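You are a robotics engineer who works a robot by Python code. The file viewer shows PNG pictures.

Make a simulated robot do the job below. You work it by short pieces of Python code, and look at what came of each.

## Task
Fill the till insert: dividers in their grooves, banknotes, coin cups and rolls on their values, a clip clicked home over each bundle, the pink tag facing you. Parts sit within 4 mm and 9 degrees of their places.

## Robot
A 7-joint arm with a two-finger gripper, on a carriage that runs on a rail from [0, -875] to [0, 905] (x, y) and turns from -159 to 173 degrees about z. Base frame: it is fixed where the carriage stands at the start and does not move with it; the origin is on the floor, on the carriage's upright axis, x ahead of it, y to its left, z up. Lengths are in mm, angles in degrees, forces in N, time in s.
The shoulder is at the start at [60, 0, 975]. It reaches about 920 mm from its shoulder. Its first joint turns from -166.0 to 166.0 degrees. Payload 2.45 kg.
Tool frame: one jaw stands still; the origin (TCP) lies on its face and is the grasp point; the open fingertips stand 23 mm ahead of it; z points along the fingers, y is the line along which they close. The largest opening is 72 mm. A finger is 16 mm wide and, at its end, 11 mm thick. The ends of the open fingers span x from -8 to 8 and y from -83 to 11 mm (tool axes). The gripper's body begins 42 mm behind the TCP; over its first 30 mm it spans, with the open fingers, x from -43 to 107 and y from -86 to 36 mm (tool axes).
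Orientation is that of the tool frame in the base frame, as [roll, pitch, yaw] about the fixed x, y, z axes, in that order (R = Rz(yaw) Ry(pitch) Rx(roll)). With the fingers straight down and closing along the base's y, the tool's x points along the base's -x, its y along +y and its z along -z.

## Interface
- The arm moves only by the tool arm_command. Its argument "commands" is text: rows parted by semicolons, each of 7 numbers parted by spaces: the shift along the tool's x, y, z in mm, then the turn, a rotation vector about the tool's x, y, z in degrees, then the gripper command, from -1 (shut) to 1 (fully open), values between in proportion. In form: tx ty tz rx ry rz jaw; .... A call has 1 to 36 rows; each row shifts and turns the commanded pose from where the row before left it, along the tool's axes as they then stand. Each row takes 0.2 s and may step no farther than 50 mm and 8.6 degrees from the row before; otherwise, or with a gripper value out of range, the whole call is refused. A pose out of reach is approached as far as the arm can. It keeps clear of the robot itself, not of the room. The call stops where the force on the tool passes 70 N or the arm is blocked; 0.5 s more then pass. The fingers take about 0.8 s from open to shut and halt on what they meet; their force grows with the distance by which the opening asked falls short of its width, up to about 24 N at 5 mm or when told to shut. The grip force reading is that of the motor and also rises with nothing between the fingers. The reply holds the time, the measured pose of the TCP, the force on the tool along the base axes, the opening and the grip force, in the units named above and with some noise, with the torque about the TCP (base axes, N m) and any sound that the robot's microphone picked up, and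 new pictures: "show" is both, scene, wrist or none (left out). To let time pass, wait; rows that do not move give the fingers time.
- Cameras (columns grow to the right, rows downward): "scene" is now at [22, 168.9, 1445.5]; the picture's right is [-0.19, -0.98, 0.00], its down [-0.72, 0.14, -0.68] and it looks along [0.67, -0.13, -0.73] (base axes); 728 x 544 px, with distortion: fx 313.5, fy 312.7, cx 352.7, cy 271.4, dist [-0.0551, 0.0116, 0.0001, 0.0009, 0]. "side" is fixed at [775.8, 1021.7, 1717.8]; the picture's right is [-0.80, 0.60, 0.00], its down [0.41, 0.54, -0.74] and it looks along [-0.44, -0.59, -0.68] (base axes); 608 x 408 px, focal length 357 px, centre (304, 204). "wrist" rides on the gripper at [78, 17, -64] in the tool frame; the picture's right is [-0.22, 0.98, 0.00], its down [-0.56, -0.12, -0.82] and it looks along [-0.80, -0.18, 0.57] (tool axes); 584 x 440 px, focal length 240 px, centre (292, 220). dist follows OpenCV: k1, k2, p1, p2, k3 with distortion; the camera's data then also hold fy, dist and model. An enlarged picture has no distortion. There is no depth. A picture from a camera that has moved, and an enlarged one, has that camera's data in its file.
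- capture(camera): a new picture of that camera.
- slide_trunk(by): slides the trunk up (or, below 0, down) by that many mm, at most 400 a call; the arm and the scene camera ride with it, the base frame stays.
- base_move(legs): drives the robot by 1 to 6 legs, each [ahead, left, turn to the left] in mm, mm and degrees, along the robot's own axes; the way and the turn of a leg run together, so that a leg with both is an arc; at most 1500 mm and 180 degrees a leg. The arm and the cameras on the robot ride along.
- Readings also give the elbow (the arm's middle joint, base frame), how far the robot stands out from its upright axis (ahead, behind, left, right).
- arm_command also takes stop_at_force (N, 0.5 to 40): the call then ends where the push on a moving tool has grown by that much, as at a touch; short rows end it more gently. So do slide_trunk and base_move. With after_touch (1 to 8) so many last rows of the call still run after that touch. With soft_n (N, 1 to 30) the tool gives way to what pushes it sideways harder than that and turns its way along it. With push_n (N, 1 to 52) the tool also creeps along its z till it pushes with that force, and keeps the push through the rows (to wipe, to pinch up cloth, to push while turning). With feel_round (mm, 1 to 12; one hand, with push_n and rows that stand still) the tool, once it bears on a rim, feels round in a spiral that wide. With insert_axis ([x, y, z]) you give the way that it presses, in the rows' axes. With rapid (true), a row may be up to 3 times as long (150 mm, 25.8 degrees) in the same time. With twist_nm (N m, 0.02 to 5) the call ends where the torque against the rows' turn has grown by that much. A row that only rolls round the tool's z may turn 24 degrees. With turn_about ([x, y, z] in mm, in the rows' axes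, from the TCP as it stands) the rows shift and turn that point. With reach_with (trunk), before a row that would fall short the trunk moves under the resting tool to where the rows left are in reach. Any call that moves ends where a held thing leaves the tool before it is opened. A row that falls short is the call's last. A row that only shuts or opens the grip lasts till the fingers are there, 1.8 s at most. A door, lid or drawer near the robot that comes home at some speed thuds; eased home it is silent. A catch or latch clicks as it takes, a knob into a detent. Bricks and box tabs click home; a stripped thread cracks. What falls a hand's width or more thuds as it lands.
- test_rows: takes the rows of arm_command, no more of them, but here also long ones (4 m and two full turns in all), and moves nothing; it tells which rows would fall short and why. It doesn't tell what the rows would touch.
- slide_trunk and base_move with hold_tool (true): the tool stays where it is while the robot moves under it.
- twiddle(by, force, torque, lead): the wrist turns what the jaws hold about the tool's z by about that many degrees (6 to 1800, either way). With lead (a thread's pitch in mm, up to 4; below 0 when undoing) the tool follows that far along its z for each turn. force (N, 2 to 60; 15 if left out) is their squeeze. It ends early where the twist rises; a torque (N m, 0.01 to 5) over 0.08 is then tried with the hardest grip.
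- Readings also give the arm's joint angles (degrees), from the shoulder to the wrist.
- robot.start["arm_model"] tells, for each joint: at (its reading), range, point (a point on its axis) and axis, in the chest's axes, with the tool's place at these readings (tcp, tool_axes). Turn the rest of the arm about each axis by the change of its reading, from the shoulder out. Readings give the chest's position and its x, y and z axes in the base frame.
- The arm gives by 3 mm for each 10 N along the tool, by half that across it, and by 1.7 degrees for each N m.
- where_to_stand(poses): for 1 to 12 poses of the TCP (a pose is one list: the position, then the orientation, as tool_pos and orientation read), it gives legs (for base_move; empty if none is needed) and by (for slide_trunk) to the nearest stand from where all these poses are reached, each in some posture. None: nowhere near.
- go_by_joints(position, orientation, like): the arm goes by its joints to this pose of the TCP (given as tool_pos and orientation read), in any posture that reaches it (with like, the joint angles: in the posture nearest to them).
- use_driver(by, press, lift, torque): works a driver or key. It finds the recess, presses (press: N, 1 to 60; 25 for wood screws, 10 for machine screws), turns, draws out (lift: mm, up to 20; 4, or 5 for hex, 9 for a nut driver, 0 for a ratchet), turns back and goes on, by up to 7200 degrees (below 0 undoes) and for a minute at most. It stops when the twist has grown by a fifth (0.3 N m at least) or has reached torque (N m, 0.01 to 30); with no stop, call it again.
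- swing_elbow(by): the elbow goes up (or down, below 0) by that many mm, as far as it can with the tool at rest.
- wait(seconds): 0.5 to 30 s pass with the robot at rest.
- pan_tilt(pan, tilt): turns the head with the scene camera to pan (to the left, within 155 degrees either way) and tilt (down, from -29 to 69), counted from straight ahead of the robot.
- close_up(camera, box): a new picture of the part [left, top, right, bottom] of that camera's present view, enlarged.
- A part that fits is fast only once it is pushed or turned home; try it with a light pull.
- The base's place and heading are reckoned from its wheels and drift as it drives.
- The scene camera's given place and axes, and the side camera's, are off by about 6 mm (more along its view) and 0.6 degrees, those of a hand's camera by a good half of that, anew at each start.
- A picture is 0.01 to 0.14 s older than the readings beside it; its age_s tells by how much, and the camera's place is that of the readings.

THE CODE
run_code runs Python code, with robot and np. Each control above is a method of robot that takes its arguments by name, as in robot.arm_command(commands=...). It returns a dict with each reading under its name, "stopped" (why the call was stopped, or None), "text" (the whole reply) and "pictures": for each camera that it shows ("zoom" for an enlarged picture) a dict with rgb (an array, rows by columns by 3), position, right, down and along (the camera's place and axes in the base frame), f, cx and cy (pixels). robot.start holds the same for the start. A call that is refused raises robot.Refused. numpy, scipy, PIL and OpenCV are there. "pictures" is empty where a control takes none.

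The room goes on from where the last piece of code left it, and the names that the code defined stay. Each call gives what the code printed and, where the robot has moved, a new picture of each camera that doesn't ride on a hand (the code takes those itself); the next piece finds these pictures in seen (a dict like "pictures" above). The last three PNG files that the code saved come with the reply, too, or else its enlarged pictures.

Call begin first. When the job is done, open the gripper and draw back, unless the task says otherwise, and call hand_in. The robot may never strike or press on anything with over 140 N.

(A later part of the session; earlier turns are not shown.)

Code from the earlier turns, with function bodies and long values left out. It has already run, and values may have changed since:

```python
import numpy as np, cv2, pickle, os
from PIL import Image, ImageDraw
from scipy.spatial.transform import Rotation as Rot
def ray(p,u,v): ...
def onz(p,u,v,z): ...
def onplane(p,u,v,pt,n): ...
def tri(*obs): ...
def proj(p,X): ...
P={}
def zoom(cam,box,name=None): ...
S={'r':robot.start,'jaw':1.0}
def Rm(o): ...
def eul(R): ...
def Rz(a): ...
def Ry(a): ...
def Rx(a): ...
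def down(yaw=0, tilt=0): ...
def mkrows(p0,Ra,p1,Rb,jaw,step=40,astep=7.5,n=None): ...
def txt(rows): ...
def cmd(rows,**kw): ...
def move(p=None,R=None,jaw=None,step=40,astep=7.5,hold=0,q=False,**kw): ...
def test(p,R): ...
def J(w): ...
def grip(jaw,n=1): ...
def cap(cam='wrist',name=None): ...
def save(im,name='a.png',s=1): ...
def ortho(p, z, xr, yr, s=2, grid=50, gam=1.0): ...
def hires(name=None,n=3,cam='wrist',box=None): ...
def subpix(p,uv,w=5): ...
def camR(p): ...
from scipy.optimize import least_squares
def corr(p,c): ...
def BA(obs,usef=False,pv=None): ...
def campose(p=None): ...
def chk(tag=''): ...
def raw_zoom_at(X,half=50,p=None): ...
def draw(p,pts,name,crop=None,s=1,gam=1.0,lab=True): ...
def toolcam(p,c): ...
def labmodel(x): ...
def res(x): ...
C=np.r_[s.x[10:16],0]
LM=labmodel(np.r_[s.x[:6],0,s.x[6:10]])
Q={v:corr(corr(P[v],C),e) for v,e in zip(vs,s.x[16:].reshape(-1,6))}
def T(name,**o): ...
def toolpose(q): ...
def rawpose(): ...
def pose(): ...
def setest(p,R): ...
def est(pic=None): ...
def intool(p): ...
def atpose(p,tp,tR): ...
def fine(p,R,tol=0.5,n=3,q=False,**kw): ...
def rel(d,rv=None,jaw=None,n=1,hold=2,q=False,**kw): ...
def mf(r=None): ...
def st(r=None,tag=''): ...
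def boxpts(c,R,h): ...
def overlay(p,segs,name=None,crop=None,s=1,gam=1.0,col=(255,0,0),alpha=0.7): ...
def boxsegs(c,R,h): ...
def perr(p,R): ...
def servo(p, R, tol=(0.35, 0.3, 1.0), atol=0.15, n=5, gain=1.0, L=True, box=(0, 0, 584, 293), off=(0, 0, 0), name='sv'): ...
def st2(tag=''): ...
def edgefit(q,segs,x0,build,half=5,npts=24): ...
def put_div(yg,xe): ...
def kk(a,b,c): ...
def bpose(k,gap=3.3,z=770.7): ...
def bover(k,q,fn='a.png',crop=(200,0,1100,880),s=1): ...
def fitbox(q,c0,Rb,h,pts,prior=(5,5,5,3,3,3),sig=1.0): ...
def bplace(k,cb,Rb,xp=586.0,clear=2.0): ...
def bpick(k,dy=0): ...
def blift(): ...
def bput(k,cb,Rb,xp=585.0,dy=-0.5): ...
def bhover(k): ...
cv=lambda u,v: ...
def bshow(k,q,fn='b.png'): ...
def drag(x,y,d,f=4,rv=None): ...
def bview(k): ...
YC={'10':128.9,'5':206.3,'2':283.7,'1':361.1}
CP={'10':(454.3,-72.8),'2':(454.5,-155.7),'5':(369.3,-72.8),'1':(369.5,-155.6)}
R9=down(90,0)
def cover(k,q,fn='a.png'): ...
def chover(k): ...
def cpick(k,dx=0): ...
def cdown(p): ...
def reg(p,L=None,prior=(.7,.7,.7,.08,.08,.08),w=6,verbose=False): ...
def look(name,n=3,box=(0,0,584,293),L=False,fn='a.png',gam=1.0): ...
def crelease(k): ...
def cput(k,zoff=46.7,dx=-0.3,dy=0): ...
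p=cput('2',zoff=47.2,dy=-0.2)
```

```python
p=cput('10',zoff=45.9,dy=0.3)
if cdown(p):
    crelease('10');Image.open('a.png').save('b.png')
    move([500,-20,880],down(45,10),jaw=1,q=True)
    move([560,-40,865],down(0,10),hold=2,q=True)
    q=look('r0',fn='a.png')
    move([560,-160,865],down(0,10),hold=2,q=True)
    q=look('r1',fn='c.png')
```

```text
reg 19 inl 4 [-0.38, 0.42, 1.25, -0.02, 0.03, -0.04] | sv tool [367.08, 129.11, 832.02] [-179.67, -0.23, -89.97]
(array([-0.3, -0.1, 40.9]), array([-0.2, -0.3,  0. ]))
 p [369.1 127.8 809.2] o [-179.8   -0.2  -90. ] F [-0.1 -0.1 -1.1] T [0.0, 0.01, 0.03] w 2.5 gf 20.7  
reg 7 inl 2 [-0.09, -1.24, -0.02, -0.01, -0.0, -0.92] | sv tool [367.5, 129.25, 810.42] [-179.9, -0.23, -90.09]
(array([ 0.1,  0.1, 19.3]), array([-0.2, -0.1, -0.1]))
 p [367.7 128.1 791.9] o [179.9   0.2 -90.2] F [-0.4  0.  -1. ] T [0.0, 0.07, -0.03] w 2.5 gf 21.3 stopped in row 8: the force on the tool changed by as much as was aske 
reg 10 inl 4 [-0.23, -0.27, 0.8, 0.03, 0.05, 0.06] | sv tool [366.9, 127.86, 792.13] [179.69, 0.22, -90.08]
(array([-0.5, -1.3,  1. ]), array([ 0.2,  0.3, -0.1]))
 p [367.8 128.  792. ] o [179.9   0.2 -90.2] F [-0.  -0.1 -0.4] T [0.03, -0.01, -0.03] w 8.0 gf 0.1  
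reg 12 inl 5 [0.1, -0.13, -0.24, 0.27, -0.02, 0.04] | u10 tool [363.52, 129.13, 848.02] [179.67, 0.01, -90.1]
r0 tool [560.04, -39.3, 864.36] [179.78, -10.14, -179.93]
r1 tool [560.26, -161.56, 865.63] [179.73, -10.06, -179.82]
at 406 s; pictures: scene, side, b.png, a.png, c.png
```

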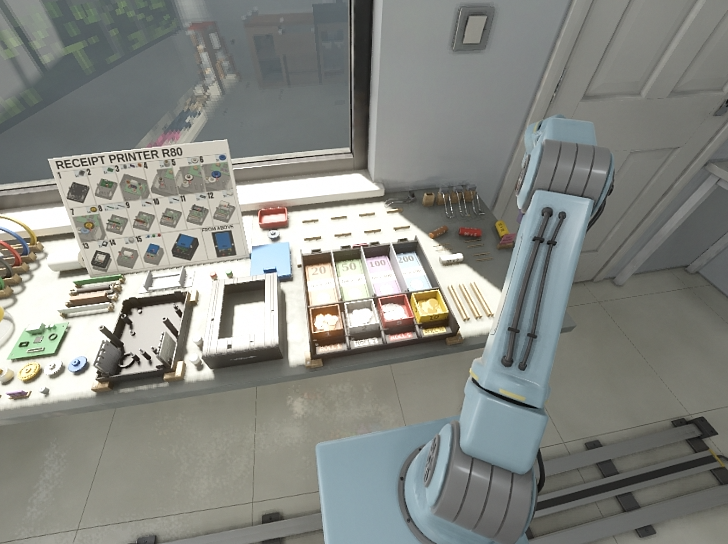

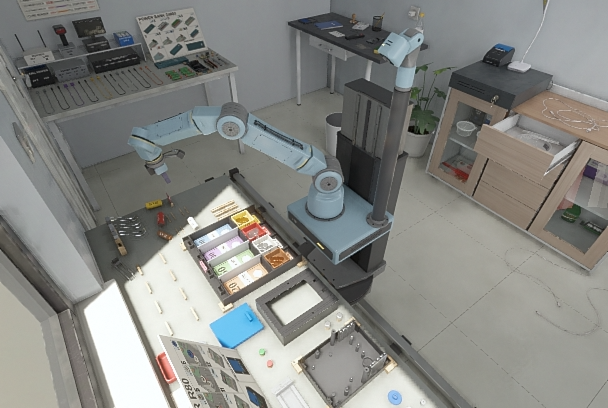

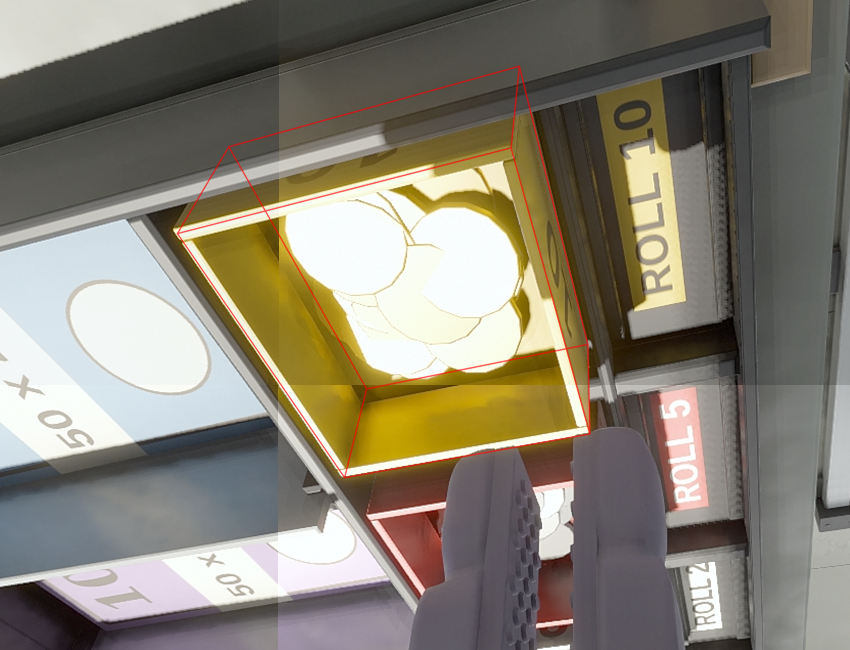

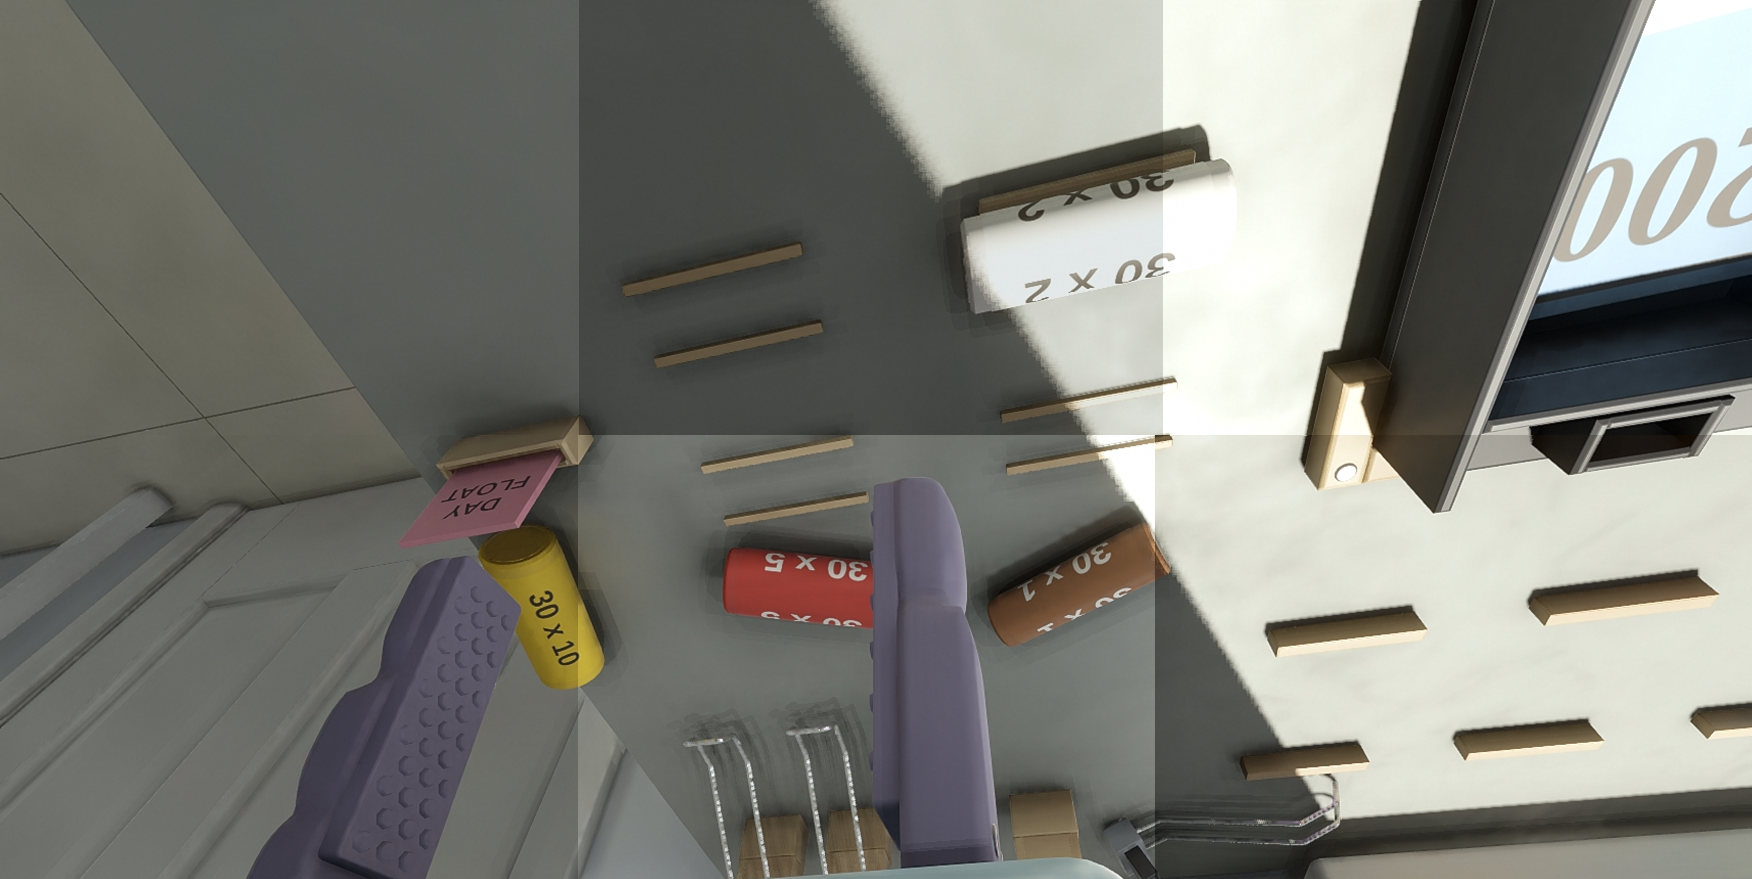

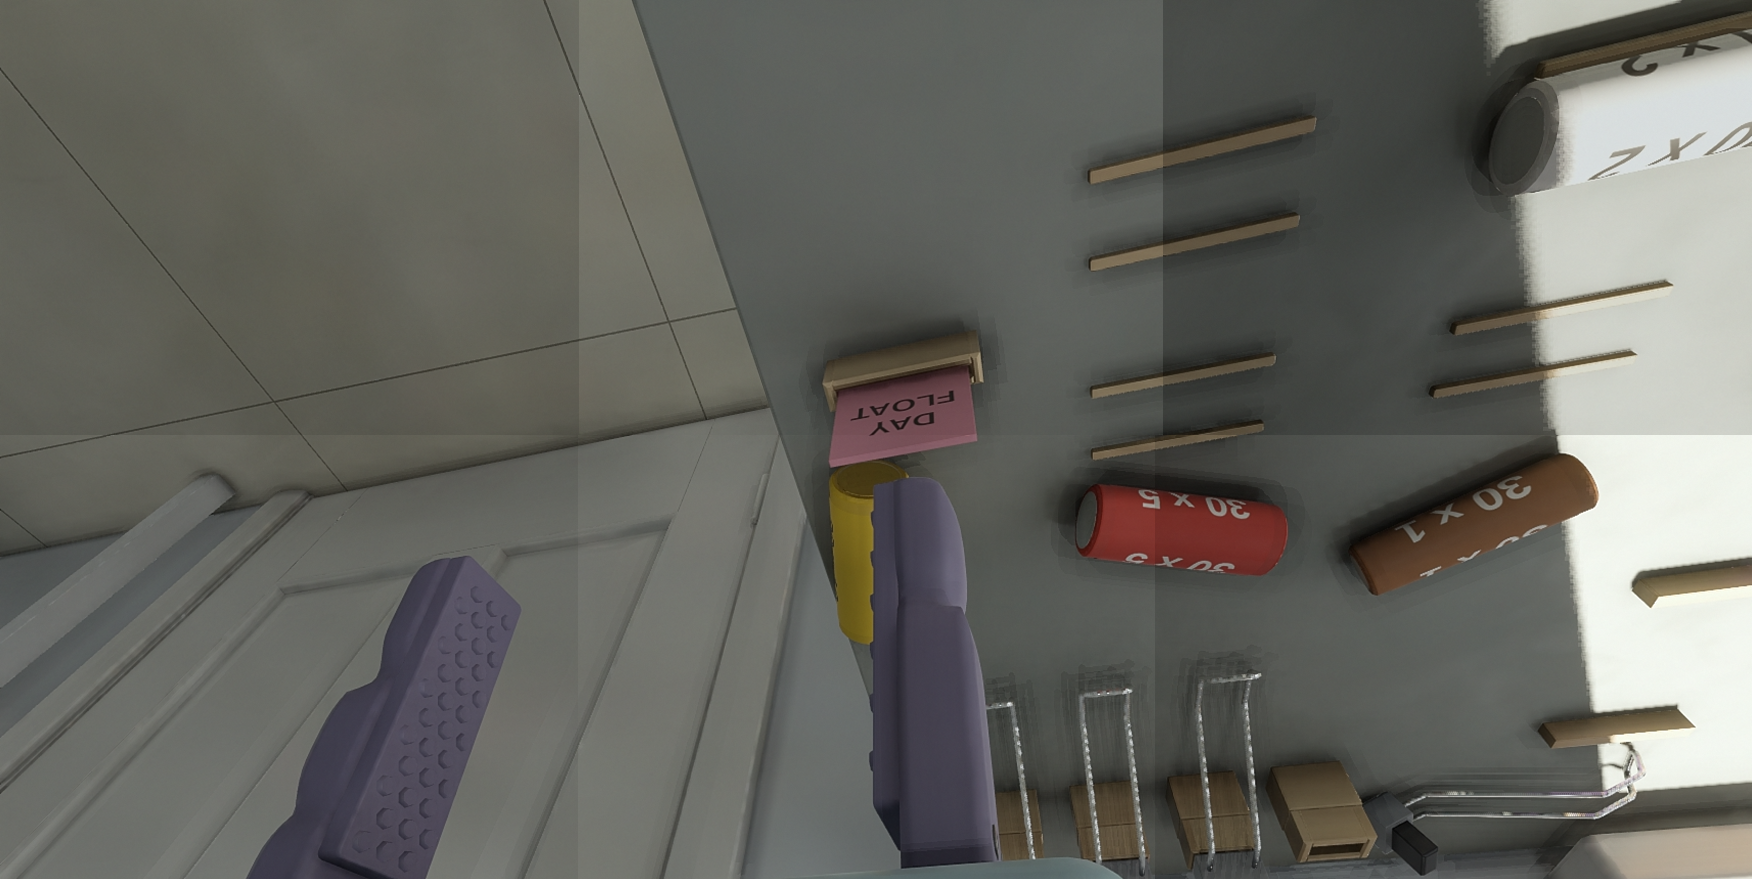

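```python
a1=T('1 +y',n1=(429,353),n0=(110,450),c1=(200,458),c3=(555,722))
a5=T('5 +y',k1=(168,97),n1=(203,418),g4=(203,768));b5=T('5 -y',d1=(349,285),u0=(248,606),r1=(1087,520))
a10=T('10 near',r0=(517,547),r1=(869,479),u0=(152,404),c5=(196,645),c3=(178,722))
a2=T('2 +y',c1=(251,222),c6=(1675,75),c5=(509,487));b2=T('2 -y',r1=(1520,138),d1=(710,511),u0=(580,760))
T('tag top L',r0=(517,527),r1=(976,440),u0=(228,572),d1=(360,126));T('tag top R',r0=(401,545),r1=(830,465),u0=(114,454))
save(np.hstack([ortho(Q['r0'],750,(500,700),(-215,45),3,20,0.7),ortho(Q['r1'],750,(500,700),(-215,45),3,20,0.7)]),'a.png')
```

```text
1 +y [646.9  29.  747.2] err [0.5 0.7 0.6 0.8]
5 +y [650.9 -57.4 747.8] err [1.  0.9 0.3]
5 -y [ 630.6 -114.2  750.2] err [0.5 0.4 0.9]
10 near [ 605.  -180.2  748.3] err [0.6 2.1 2.1 0.7 1.5]
2 +y [550.8  37.6 745.6] err [0.4 0.1 0.5]
2 -y [548.  -22.  751.9] err [0.4 0.2 0.4]
tag top L [ 576.  -144.7  787.1] err [0.5 0.5 0.5 0.9]
tag top R [ 575.2 -179.6  787.8] err [0.8 0.2 0.9]
at 406 s; pictures: a.png
```

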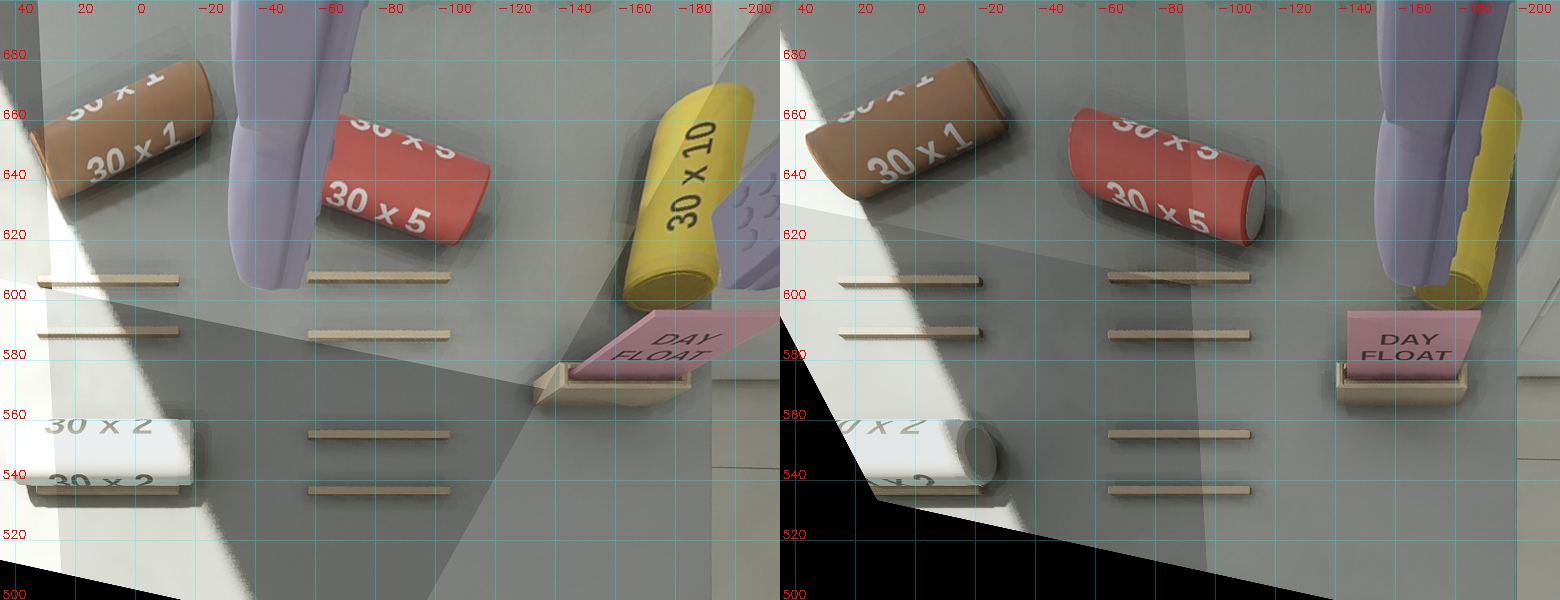

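```python
qt=intool(P['r0'])
for uv in [(935,480),(950,500),(960,530),(967,570),(966,600),(975,650),(985,700),(991,760),(997,830)]:
    print(uv,onplane(qt,*uv,[6,0,0],[1,0,0]),onplane(qt,*uv,[0,0,0],[1,0,0]),onplane(qt,*uv,[-6,0,0],[1,0,0]))
def cylsegs(c,ax,L,r,q=None,n=24):
    ax=np.array(ax,float);ax/=np.linalg.norm(ax);u=np.cross(ax,[0.01,0.02,1]);u/=np.linalg.norm(u);v=np.cross(ax,u);c=np.array(c,float);sg=[]
    for s in(-1,1):
        pts=[c+s*L/2*ax+r*(np.cos(t)*u+np.sin(t)*v) for t in np.linspace(0,2*np.pi,n+1)];sg+=list(zip(pts[:-1],pts[1:]))
    if q is not None:
        d=q['position']-c;d-=ax*(d@ax);D=np.linalg.norm(d);d/=D;w=np.cross(ax,d);a=r/D
        for s in(-1,1):
            o=r*(a*d+s*np.sqrt(1-a*a)*w);sg.append((c+o-L/2*ax,c+o+L/2*ax))
    return sg
def fitcyl(c0,yaw0,r0,sil,ends,L0=60,zt=738.3,freez=False):
    def f(x):
        r=x[3];c=np.array([x[0],x[1],zt+r+x[5]]);ax=Rz(x[2])@[0,1,0];o=[]
        for v,u,w in sil:
            p,d=ray(Q[v],u,w);n=np.cross(d,ax);n/=np.linalg.norm(n);o.append((abs((p-c)@n)-r)/0.4)
        for s,v,u,w in ends:
            p,d=ray(Q[v],u,w);e=c+s*x[4]/2*ax-p;o+=list((e-d*(e@d))/0.8)
        o+=[(x[4]-L0)/1.0,x[5]/(3 if freez else 0.5)]
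        return np.array(o)
    s=least_squares(f,[c0[0],c0[1],yaw0,r0,L0,0],loss='soft_l1');x=s.x;print(np.round(x,1),'res',np.abs(s.fun).max().round(1))
    return dict(c=np.array([x[0],x[1],zt+x[3]+x[5]]),yaw=x[2],r=x[3],L=x[4])
RL={}
RL['1']=fitcyl((658,2),23,9.7,[('r0',1010,587),('r0',1120,530),('r0',1030,640),('r0',1150,583),('r1',1380,531),('r1',1540,461),('r1',1400,587),('r1',1570,516)],[(1,'n1',429,353),(1,'n0',110,450),(1,'c1',200,458),(1,'c3',555,722),(-1,'k2',1130,138)])
RL['5']=fitcyl((641,-86),-19.5,11.5,[('r0',750,548),('r0',860,563),('r0',750,616),('r0',860,627),('r1',1120,486),('r1',1250,501),('r1',1110,562),('r1',1250,575)],[(1,'k1',168,97),(1,'n1',203,418),(1,'g4',203,768),(-1,'d1',349,285),(-1,'u0',248,606),(-1,'r1',1087,520)])
RL['10']=fitcyl((635,-184),83,12.5,[('r0',565,553),('r0',600,650),('r0',537,670),('r0',483,565),('r1',830,500),('r1',837,610),('u0',20,371),('u0',130,373),('u0',20,462),('u0',100,463)],[(1,'r0',517,547),(1,'r1',869,479),(1,'c5',196,645),(1,'c3',178,722)])
RL['2']=fitcyl((549,8),0,10.5,[('r0',990,311),('r0',1150,277),('r0',1000,208),('r0',1180,168),('r1',1560,185),('r1',1740,150)],[(1,'c1',251,222),(1,'c6',1675,75),(1,'c5',509,487),(-1,'r1',1520,138),(-1,'d1',710,511),(-1,'u0',580,760)],freez=True)
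def rsegs(k,q): m=RL[k];return cylsegs(m['c'],Rz(m['yaw'])@[0,1,0],m['L'],m['r'],q)
overlay(Q['r0'],sum([rsegs(k,Q['r0']) for k in RL],[]),'a.png',[380,120,1280,720],1.3,0.7);
```

```text
(935, 480) [ 6.  10.2 23.6] [ 0.   9.6 30.4] [-6.   9.  37.2]
(950, 500) [ 6.  12.3 18.6] [ 0.  11.9 25. ] [-6.  11.4 31.4]
(960, 530) [ 6.  13.4 11.9] [ 0.  13.1 17.8] [-6.  12.7 23.7]
(967, 570) [ 6.  13.9  3.9] [ 0.  13.6  9.2] [-6.  13.2 14.5]
(966, 600) [ 6.  13.4 -1.5] [-0.  13.   3.4] [-6.  12.6  8.3]
(975, 650) [  6.  14. -10.] [ 0.  13.6 -5.8] [-6.  13.3 -1.6]
(985, 700) [  6.   14.6 -17.8] [  0.   14.3 -14.2] [ -6.   14.  -10.5]
(991, 760) [  6.   14.6 -26.1] [  0.   14.3 -23.1] [ -6.   14.  -20.1]
(997, 830) [  6.   14.5 -34.7] [  0.   14.2 -32.4] [ -6.   13.9 -30.1]
[658.3   2.9  24.8   9.9  59.2  -0.3] res 3.0
[640.7 -85.  -18.4  11.6  60.8  -0.4] res 2.1
[ 633.4 -184.2   78.1   12.5   60.    -1.2] res 2.4
[549.6   9.7  -0.5  10.6  59.6  -0.6] res 2.3
at 406 s; pictures: a.png
```

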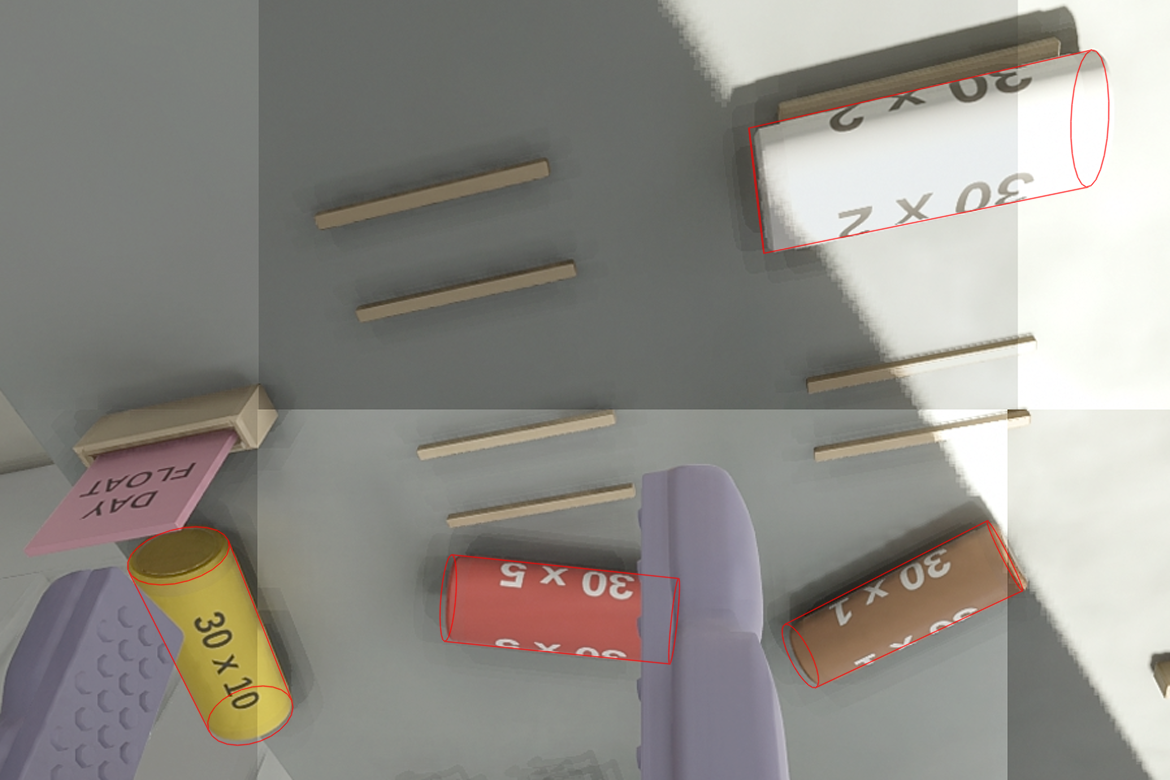

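```python
def rend(k,gap):
    m=RL[k];ax=Rz(m['yaw'])@[0,1,0];p=m['c']+ax*(30+gap);p[2]=738.3+m['r']+24.3-0.3;return p,down(m['yaw'],0)
def rover(k,q,crop=(350,200,1100,800)): overlay(q,rsegs(k,q),'a.png',list(crop),1.1,0.8)
p,R=rend('2',5)
move(p+[0,0,85],R,q=True)
fine(p+[0,0,22],R,tol=0.8)
q=look('sv',fn=None,box=(0,0,389,293));rover('2',q)
```

```text
fine 3 err [-0.8  0.2  0.4] [0.11, -0.13, 0.11] F [-0.2, -0.5, -0.6] w 71.8
sv tool [549.07, 44.87, 795.3] [179.89, 0.13, 179.63]
at 410 s; pictures: scene, side, a.png
```

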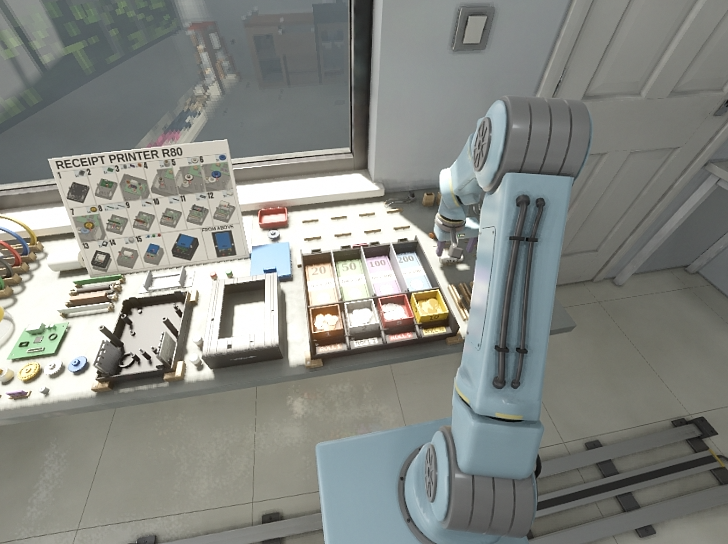

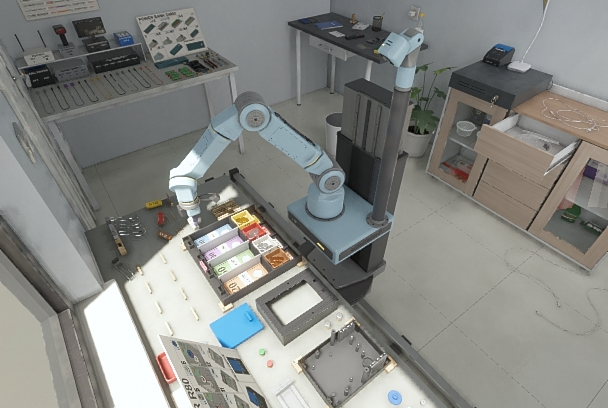

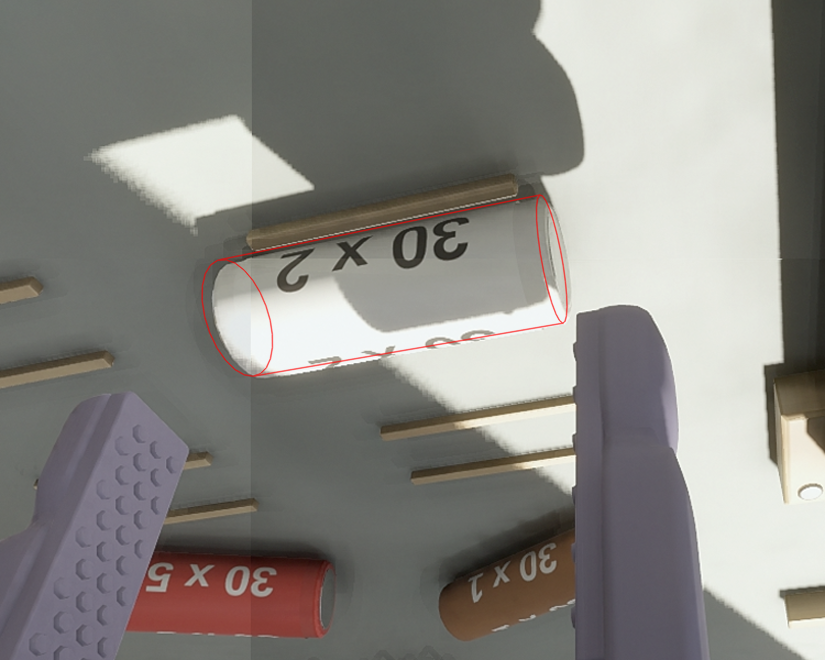

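```python
def rpick_end(k,dy=0):
    p,R=rend(k,5+dy)
    r=move(p,R,step=4,hold=2,stop_at_force=3);assert not r['stopped']
    est();p,R=rend(k,0.5+dy)
    move(p,R,step=2,hold=2,stop_at_force=4,q=True)
    grip(J(57));grip(-1,2);g,Rg=est();print(g)
    rel([0,0,15],n=5,hold=3)
    q=look('sv',fn=None,box=(0,0,389,293));qt=intool(P['sv'])
    c=Rg.T@(RL[k]['c']-g);c[1]=-30;print('in hand',c)
    overlay(qt,cylsegs(c,[0,1,0],60,RL[k]['r'],qt),'a.png',[400,350,1000,750],1.4,0.8)
    return c
c=rpick_end('2',0.5)
```

```text
p [548.9  46.  773.4] o [-179.7   -0.1  179.6] F [-0.1 -0.1 -0.1] T [-0.03, 0.0, 0.01] w 71.8 gf 0.1  
 p [550.9  41.9 772.8] o [179.8  -0.5 179.2] F [0.1 0.3 0.3] T [-0.04, 0.02, -0.04] w 59.8 gf 14.2  
 p [550.8  41.7 772.8] o [179.8  -0.5 179.3] F [-0.2 -0.6 -0.1] T [0.01, 0.01, 0.0] w 59.4 gf 22.2  
[550.8  41.5 773.2]
 p [550.7  41.3 787.4] o [179.8  -0.5 179.3] F [ 0.1 -0.  -1.6] T [0.03, -0.01, 0.02] w 59.4 gf 23.2  
sv tool [551.0, 40.34, 788.17] [179.7, -0.56, 179.45]
in hand [  0.6 -30.   24.7]
at 416 s; pictures: scene, side, a.png
```

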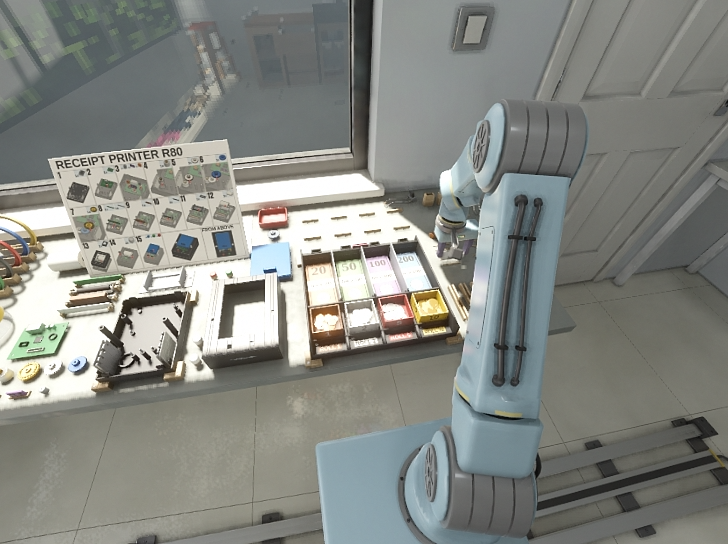

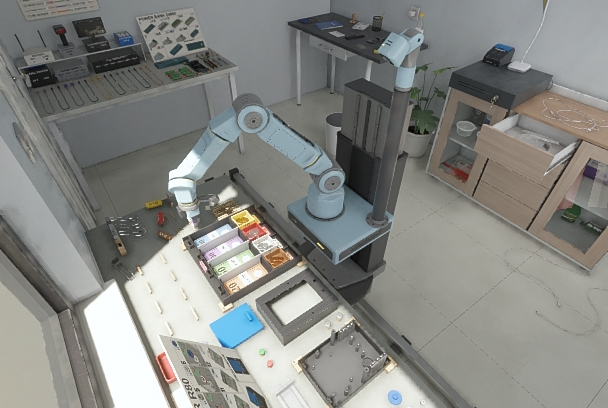

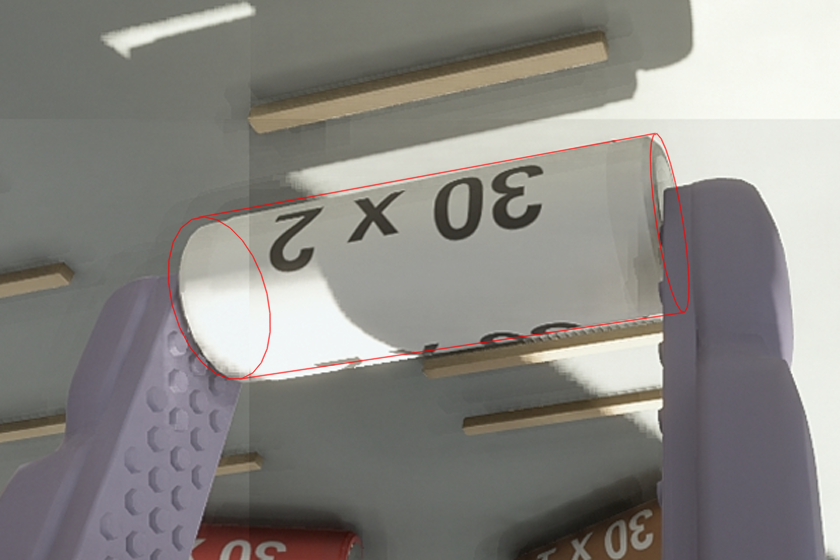

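```python
RD=down(0,0)
def rput_end(k,c):
    r_=RL[k]['r'];p=np.array([345.3,YC[k],745.2+r_])-RD@c
    p0,Ra=pose()
    move([p0[0],p0[1],850],Ra,step=20,q=True)
    r=move([p[0],p[1],850],RD,step=25,hold=2,q=True);assert not r['stopped'];print(S['r']['joint angles'])
    est()
    r=move(p+[0,0,22],RD,step=8,hold=2,q=True,stop_at_force=3);assert not r['stopped']
    look('sv',L=True,fn=None);print(perr(p,RD))
    move(p+[0,0,-2.5],RD,step=3,hold=2,stop_at_force=3)
    look('sv',L=True,fn=None);e=perr(p,RD);print(e)
    return abs(e[0][2])<3
def rcheck(k,fn='a.png'):
    q=look('rr'+k,L=True,fn=None)
    overlay(q,cylsegs([345.3,YC[k],745.2+RL[k]['r']],[0,1,0],60,RL[k]['r'],q),fn,[350,150,1100,700],1.1,0.7)
if rput_end('2',np.array([0.3,-29.7,24.5])):
    grip(J(66));rel([0,2.5,0],q=True);rel([0,0,55],n=5,q=True);rcheck('2','b.png')
    p,R=rend('5',5)
    move([500,50,860],RD,jaw=1,q=True)
    move(p+[0,0,85],R,q=True)
    fine(p+[0,0,24],R,tol=0.8)
    q=look('sv',fn=None,box=(0,0,389,293));rover('5',q)
```

```text
[-14.5, 7.1, 7.3, 137.2, -12.5, 41.8, 12.9]
reg 16 inl 3 [0.91, -4.69, -1.46, -1.35, 0.04, 0.13] | sv tool [344.01, 314.04, 798.82] [-179.91, 1.45, 179.93]
(array([-1.6,  0.6, 18.5]), array([-0.1, -1.4, -0.1]))
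 p [348.3 312.7 781.8] o [-179.7   -0.9 -179.9] F [ 0.8 -0.2  0.5] T [0.06, -0.04, 0.01] w 59.4 gf 23.0 stopped in row 9: the force on the tool changed by as much as was aske 
reg 14 inl 3 [0.68, 0.01, 0.02, -0.01, -0.09, 0.23] | sv tool [349.17, 313.35, 781.25] [-179.99, -0.85, 179.87]
(array([ 3.6, -0.1,  0.9]), array([-0. ,  0.8, -0.1]))
 p [348.2 312.7 781.8] o [-179.7   -0.9 -179.9] F [ 0.  -0.1  0.5] T [0.02, 0.02, 0.02] w 66.3 gf 0.1  
reg 8 inl 3 [0.52, -1.0, -0.31, 0.04, 0.01, 0.0] | rr2 tool [346.59, 316.32, 834.79] [-179.82, -0.9, -179.97]
fine 3 err [ 2.3 -0.2 -1.1] [-0.24, 0.22, 0.08] F [-0.4, 0.1, -0.3] w 71.6
sv tool [654.01, -51.98, 796.8] [-179.71, -0.13, 161.71]
at 434 s; pictures: scene, side, b.png, a.png
```

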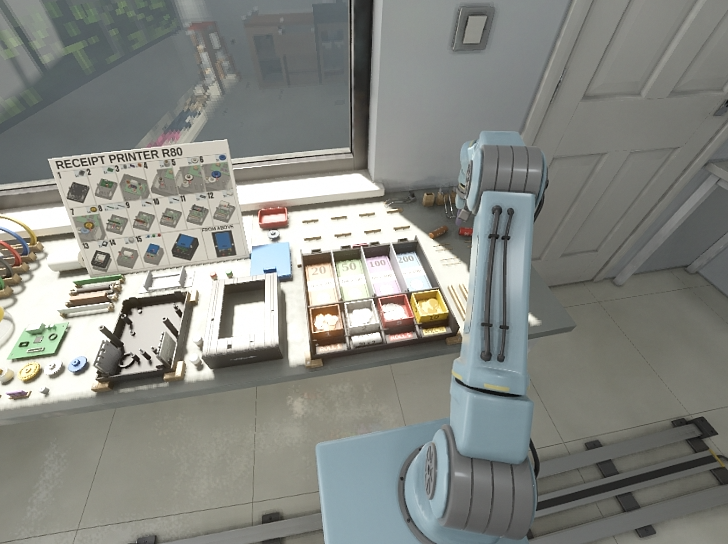

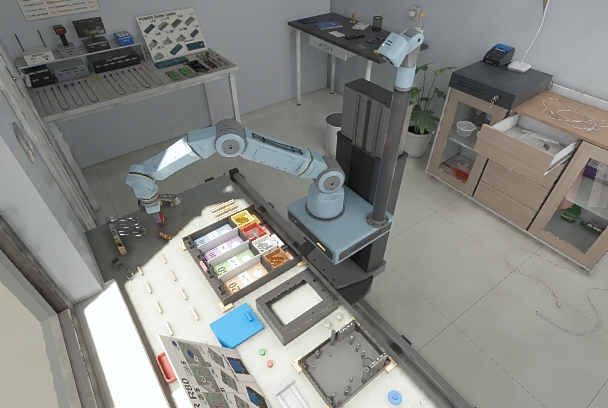

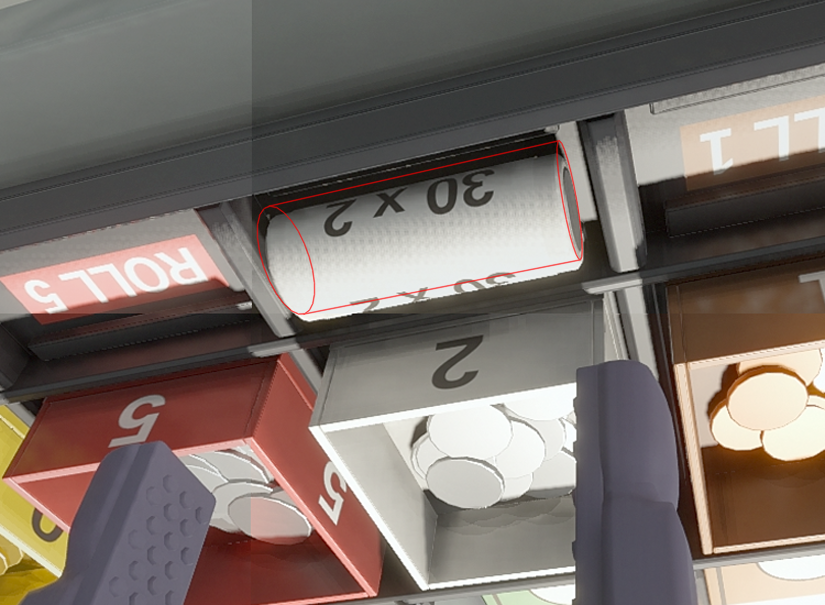

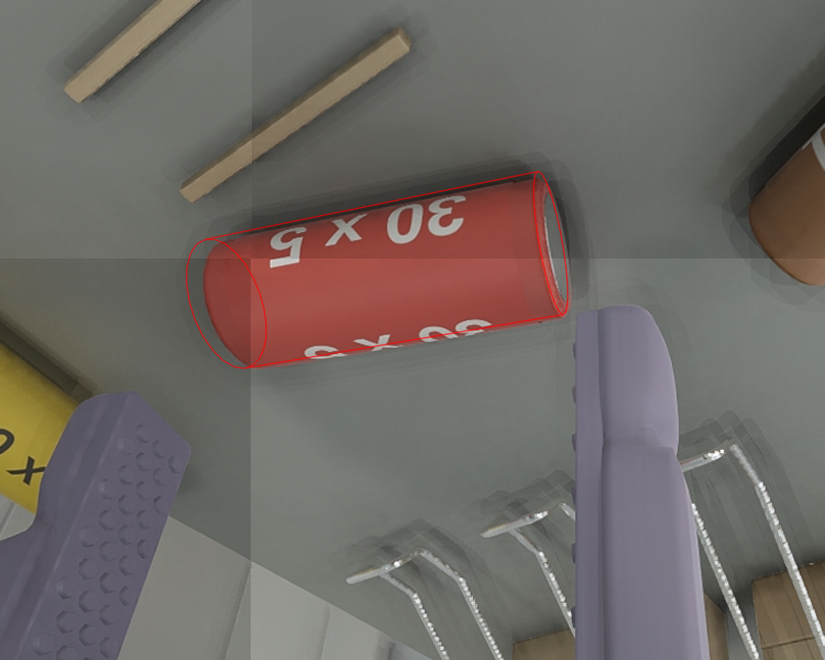

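```python
LM_all=dict(LM)
LM={k:v for k,v in LM_all.items() if k[0]=='R' and not k.startswith('R2')}
_reg=reg
def reg(p,L=None,verbose=False,**kw):
    q=_reg(p,L,verbose=verbose,**kw);q0=corr(p,C)
    if S['reg']:
        d=np.linalg.norm(q['position']-q0['position']);a=np.degrees(np.linalg.norm(Rot.from_matrix(camR(q)@camR(q0).T).as_rotvec()))
        if d>2.8 or a>0.3: S['reg']=False;print('rejected',end=' ');return q0
    return q
c=rpick_end('5',0.8)
```

```text
p [650.2 -51.5 774.2] o [179.9   0.3 161.7] F [-0.   0.1 -0.4] T [0.01, 0.04, 0.02] w 71.6 gf 0.0  
 p [649.8 -53.8 774.5] o [179.9   0.3 161.8] F [ 0.2 -0.1  0. ] T [0.0, -0.03, 0.0] w 59.6 gf 11.8  
 p [649.7 -53.9 774.5] o [-180.     0.3  161.7] F [ 0.1 -0.   0.1] T [0.01, 0.0, 0.0] w 59.6 gf 23.8  
[650.4 -53.9 774.5]
 p [652.2 -53.9 790.1] o [179.9   0.3 161.8] F [-0.1  0.2 -1.6] T [0.06, -0.03, -0.01] w 59.6 gf 22.9  
sv tool [651.65, -54.48, 790.46] [179.84, 0.17, 161.65]
in hand [ -0.5 -30.   24.9]
at 440 s; pictures: scene, side, a.png
```

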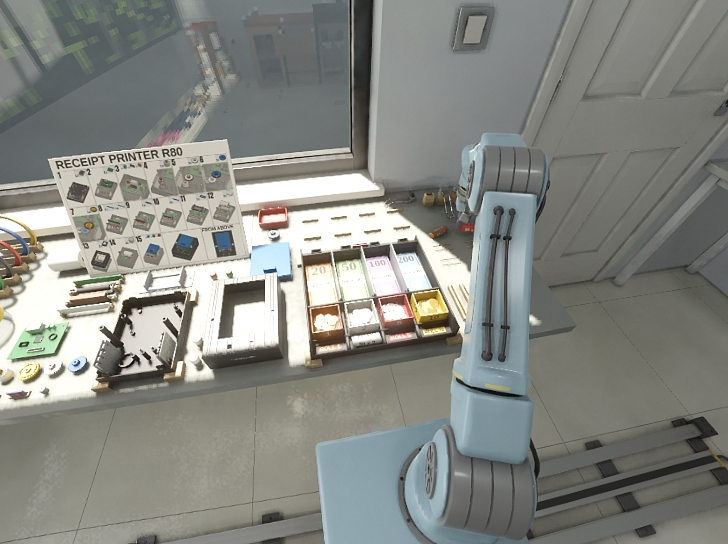

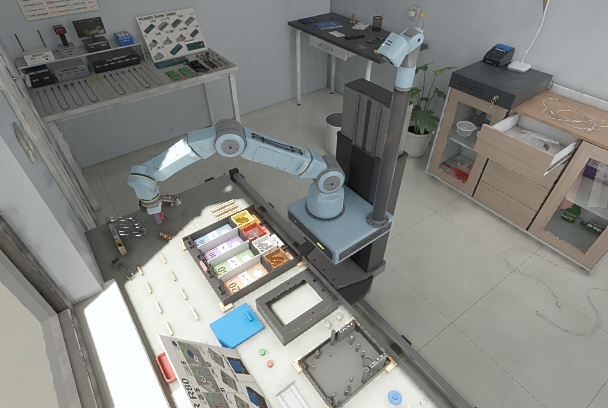

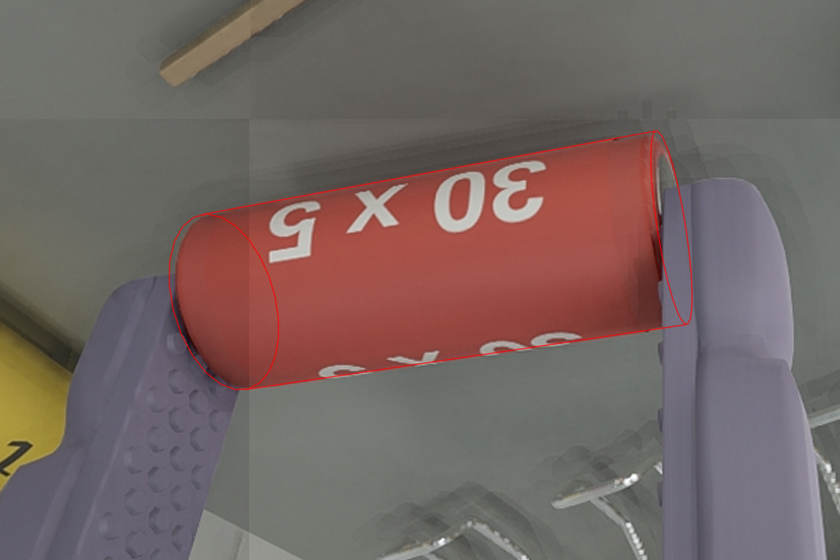

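```python
if rput_end('5',np.array([-0.5,-29.8,24.9])):
    grip(J(66));rel([0,1.5,0],q=True);rel([0,0,55],n=6,q=True);rcheck('5','b.png')
```

```text
[-4.9, 5.0, 2.6, 140.4, -10.9, 40.3, -2.1]
reg 4 inl 0 [-0.38, 0.76, -0.06, -0.01, -0.0, -0.03] | sv tool [344.47, 235.7, 806.06] [179.95, -0.07, -179.79]
(array([-0.3, -0.4, 24.4]), array([0. , 0.1, 0.2]))
 p [344.9 236.4 782.7] o [-180.    -0.2 -179.7] F [-0.2  1.2  0.1] T [0.04, 0.0, 0.02] w 59.6 gf 23.2 stopped in row 10: the force on the tool changed by as much as was ask 
reg 7 inl 2 [0.16, -0.38, 0.46, 0.01, 0.03, -0.04] | sv tool [343.91, 236.26, 782.6] [179.86, -0.18, -179.84]
(array([-0.9,  0.2,  0.9]), array([0.1, 0.2, 0.2]))
 p [344.9 236.6 782.7] o [-180.    -0.2 -179.7] F [-0.   0.5 -0.4] T [-0.02, 0.0, -0.02] w 65.7 gf 0.1  
reg 8 inl 6 [0.53, -0.72, 0.27, 0.01, -0.0, 0.02] | rr5 tool [342.81, 238.5, 838.32] [179.87, -0.07, -179.78]
at 453 s; pictures: scene, side, b.png
```

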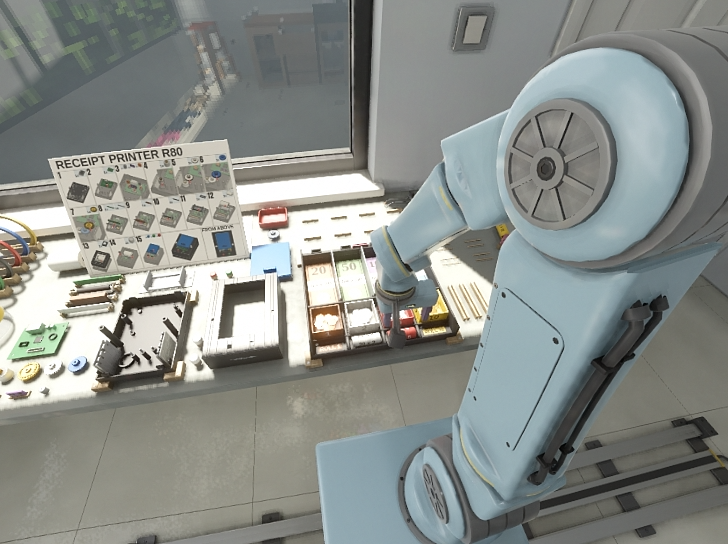

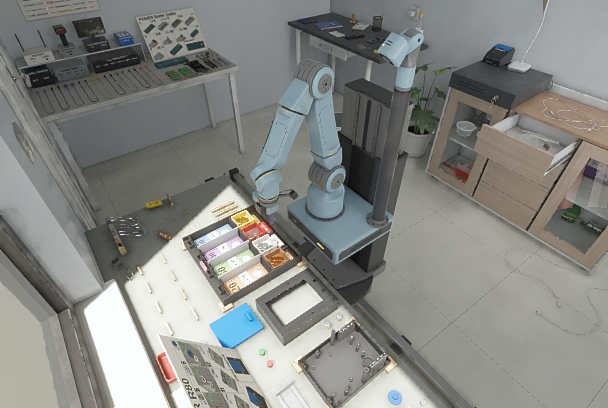

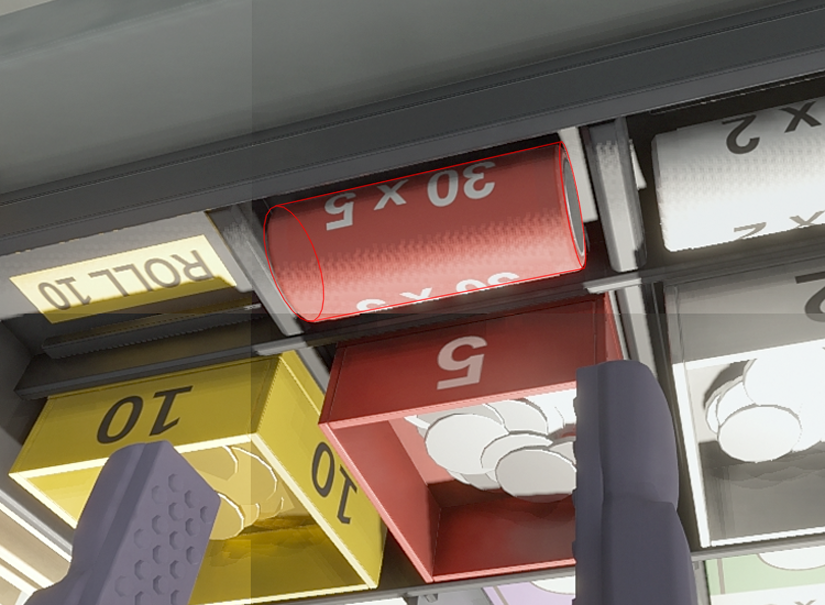

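```python
LM={k:v for k,v in LM.items() if not k.startswith('R5')}
def rdia(k,gap,dz=0):
    m=RL[k];yaw=m['yaw']-90;R=down(yaw,0);p=m['c']+R@np.array([0,m['r']+gap,0]);p[2]=738.2+m['r']+20+dz;return p,R
p,R=rdia('1',4)
move([500,100,865],down(-20,0),jaw=J(28),q=True)
move(p+[0,0,90],R,q=True)
fine(p+[0,0,28],R,tol=0.8);print(S['r']['joint angles'])
q=look('sv',fn=None,box=(0,0,389,293));rover('1',q,(500,150,1150,750))
```

```text
fine 3 err [-0.1 -2.5 -0.6] [-0.27, 0.08, -0.07] F [-0.2, -0.1, 0.6] w 27.7
[9.6, 51.7, -16.1, 68.1, -6.6, 73.2, 18.9]
sv tool [670.83, 6.29, 795.43] [-179.81, 0.21, 114.7]
at 459 s; pictures: scene, side, a.png
```

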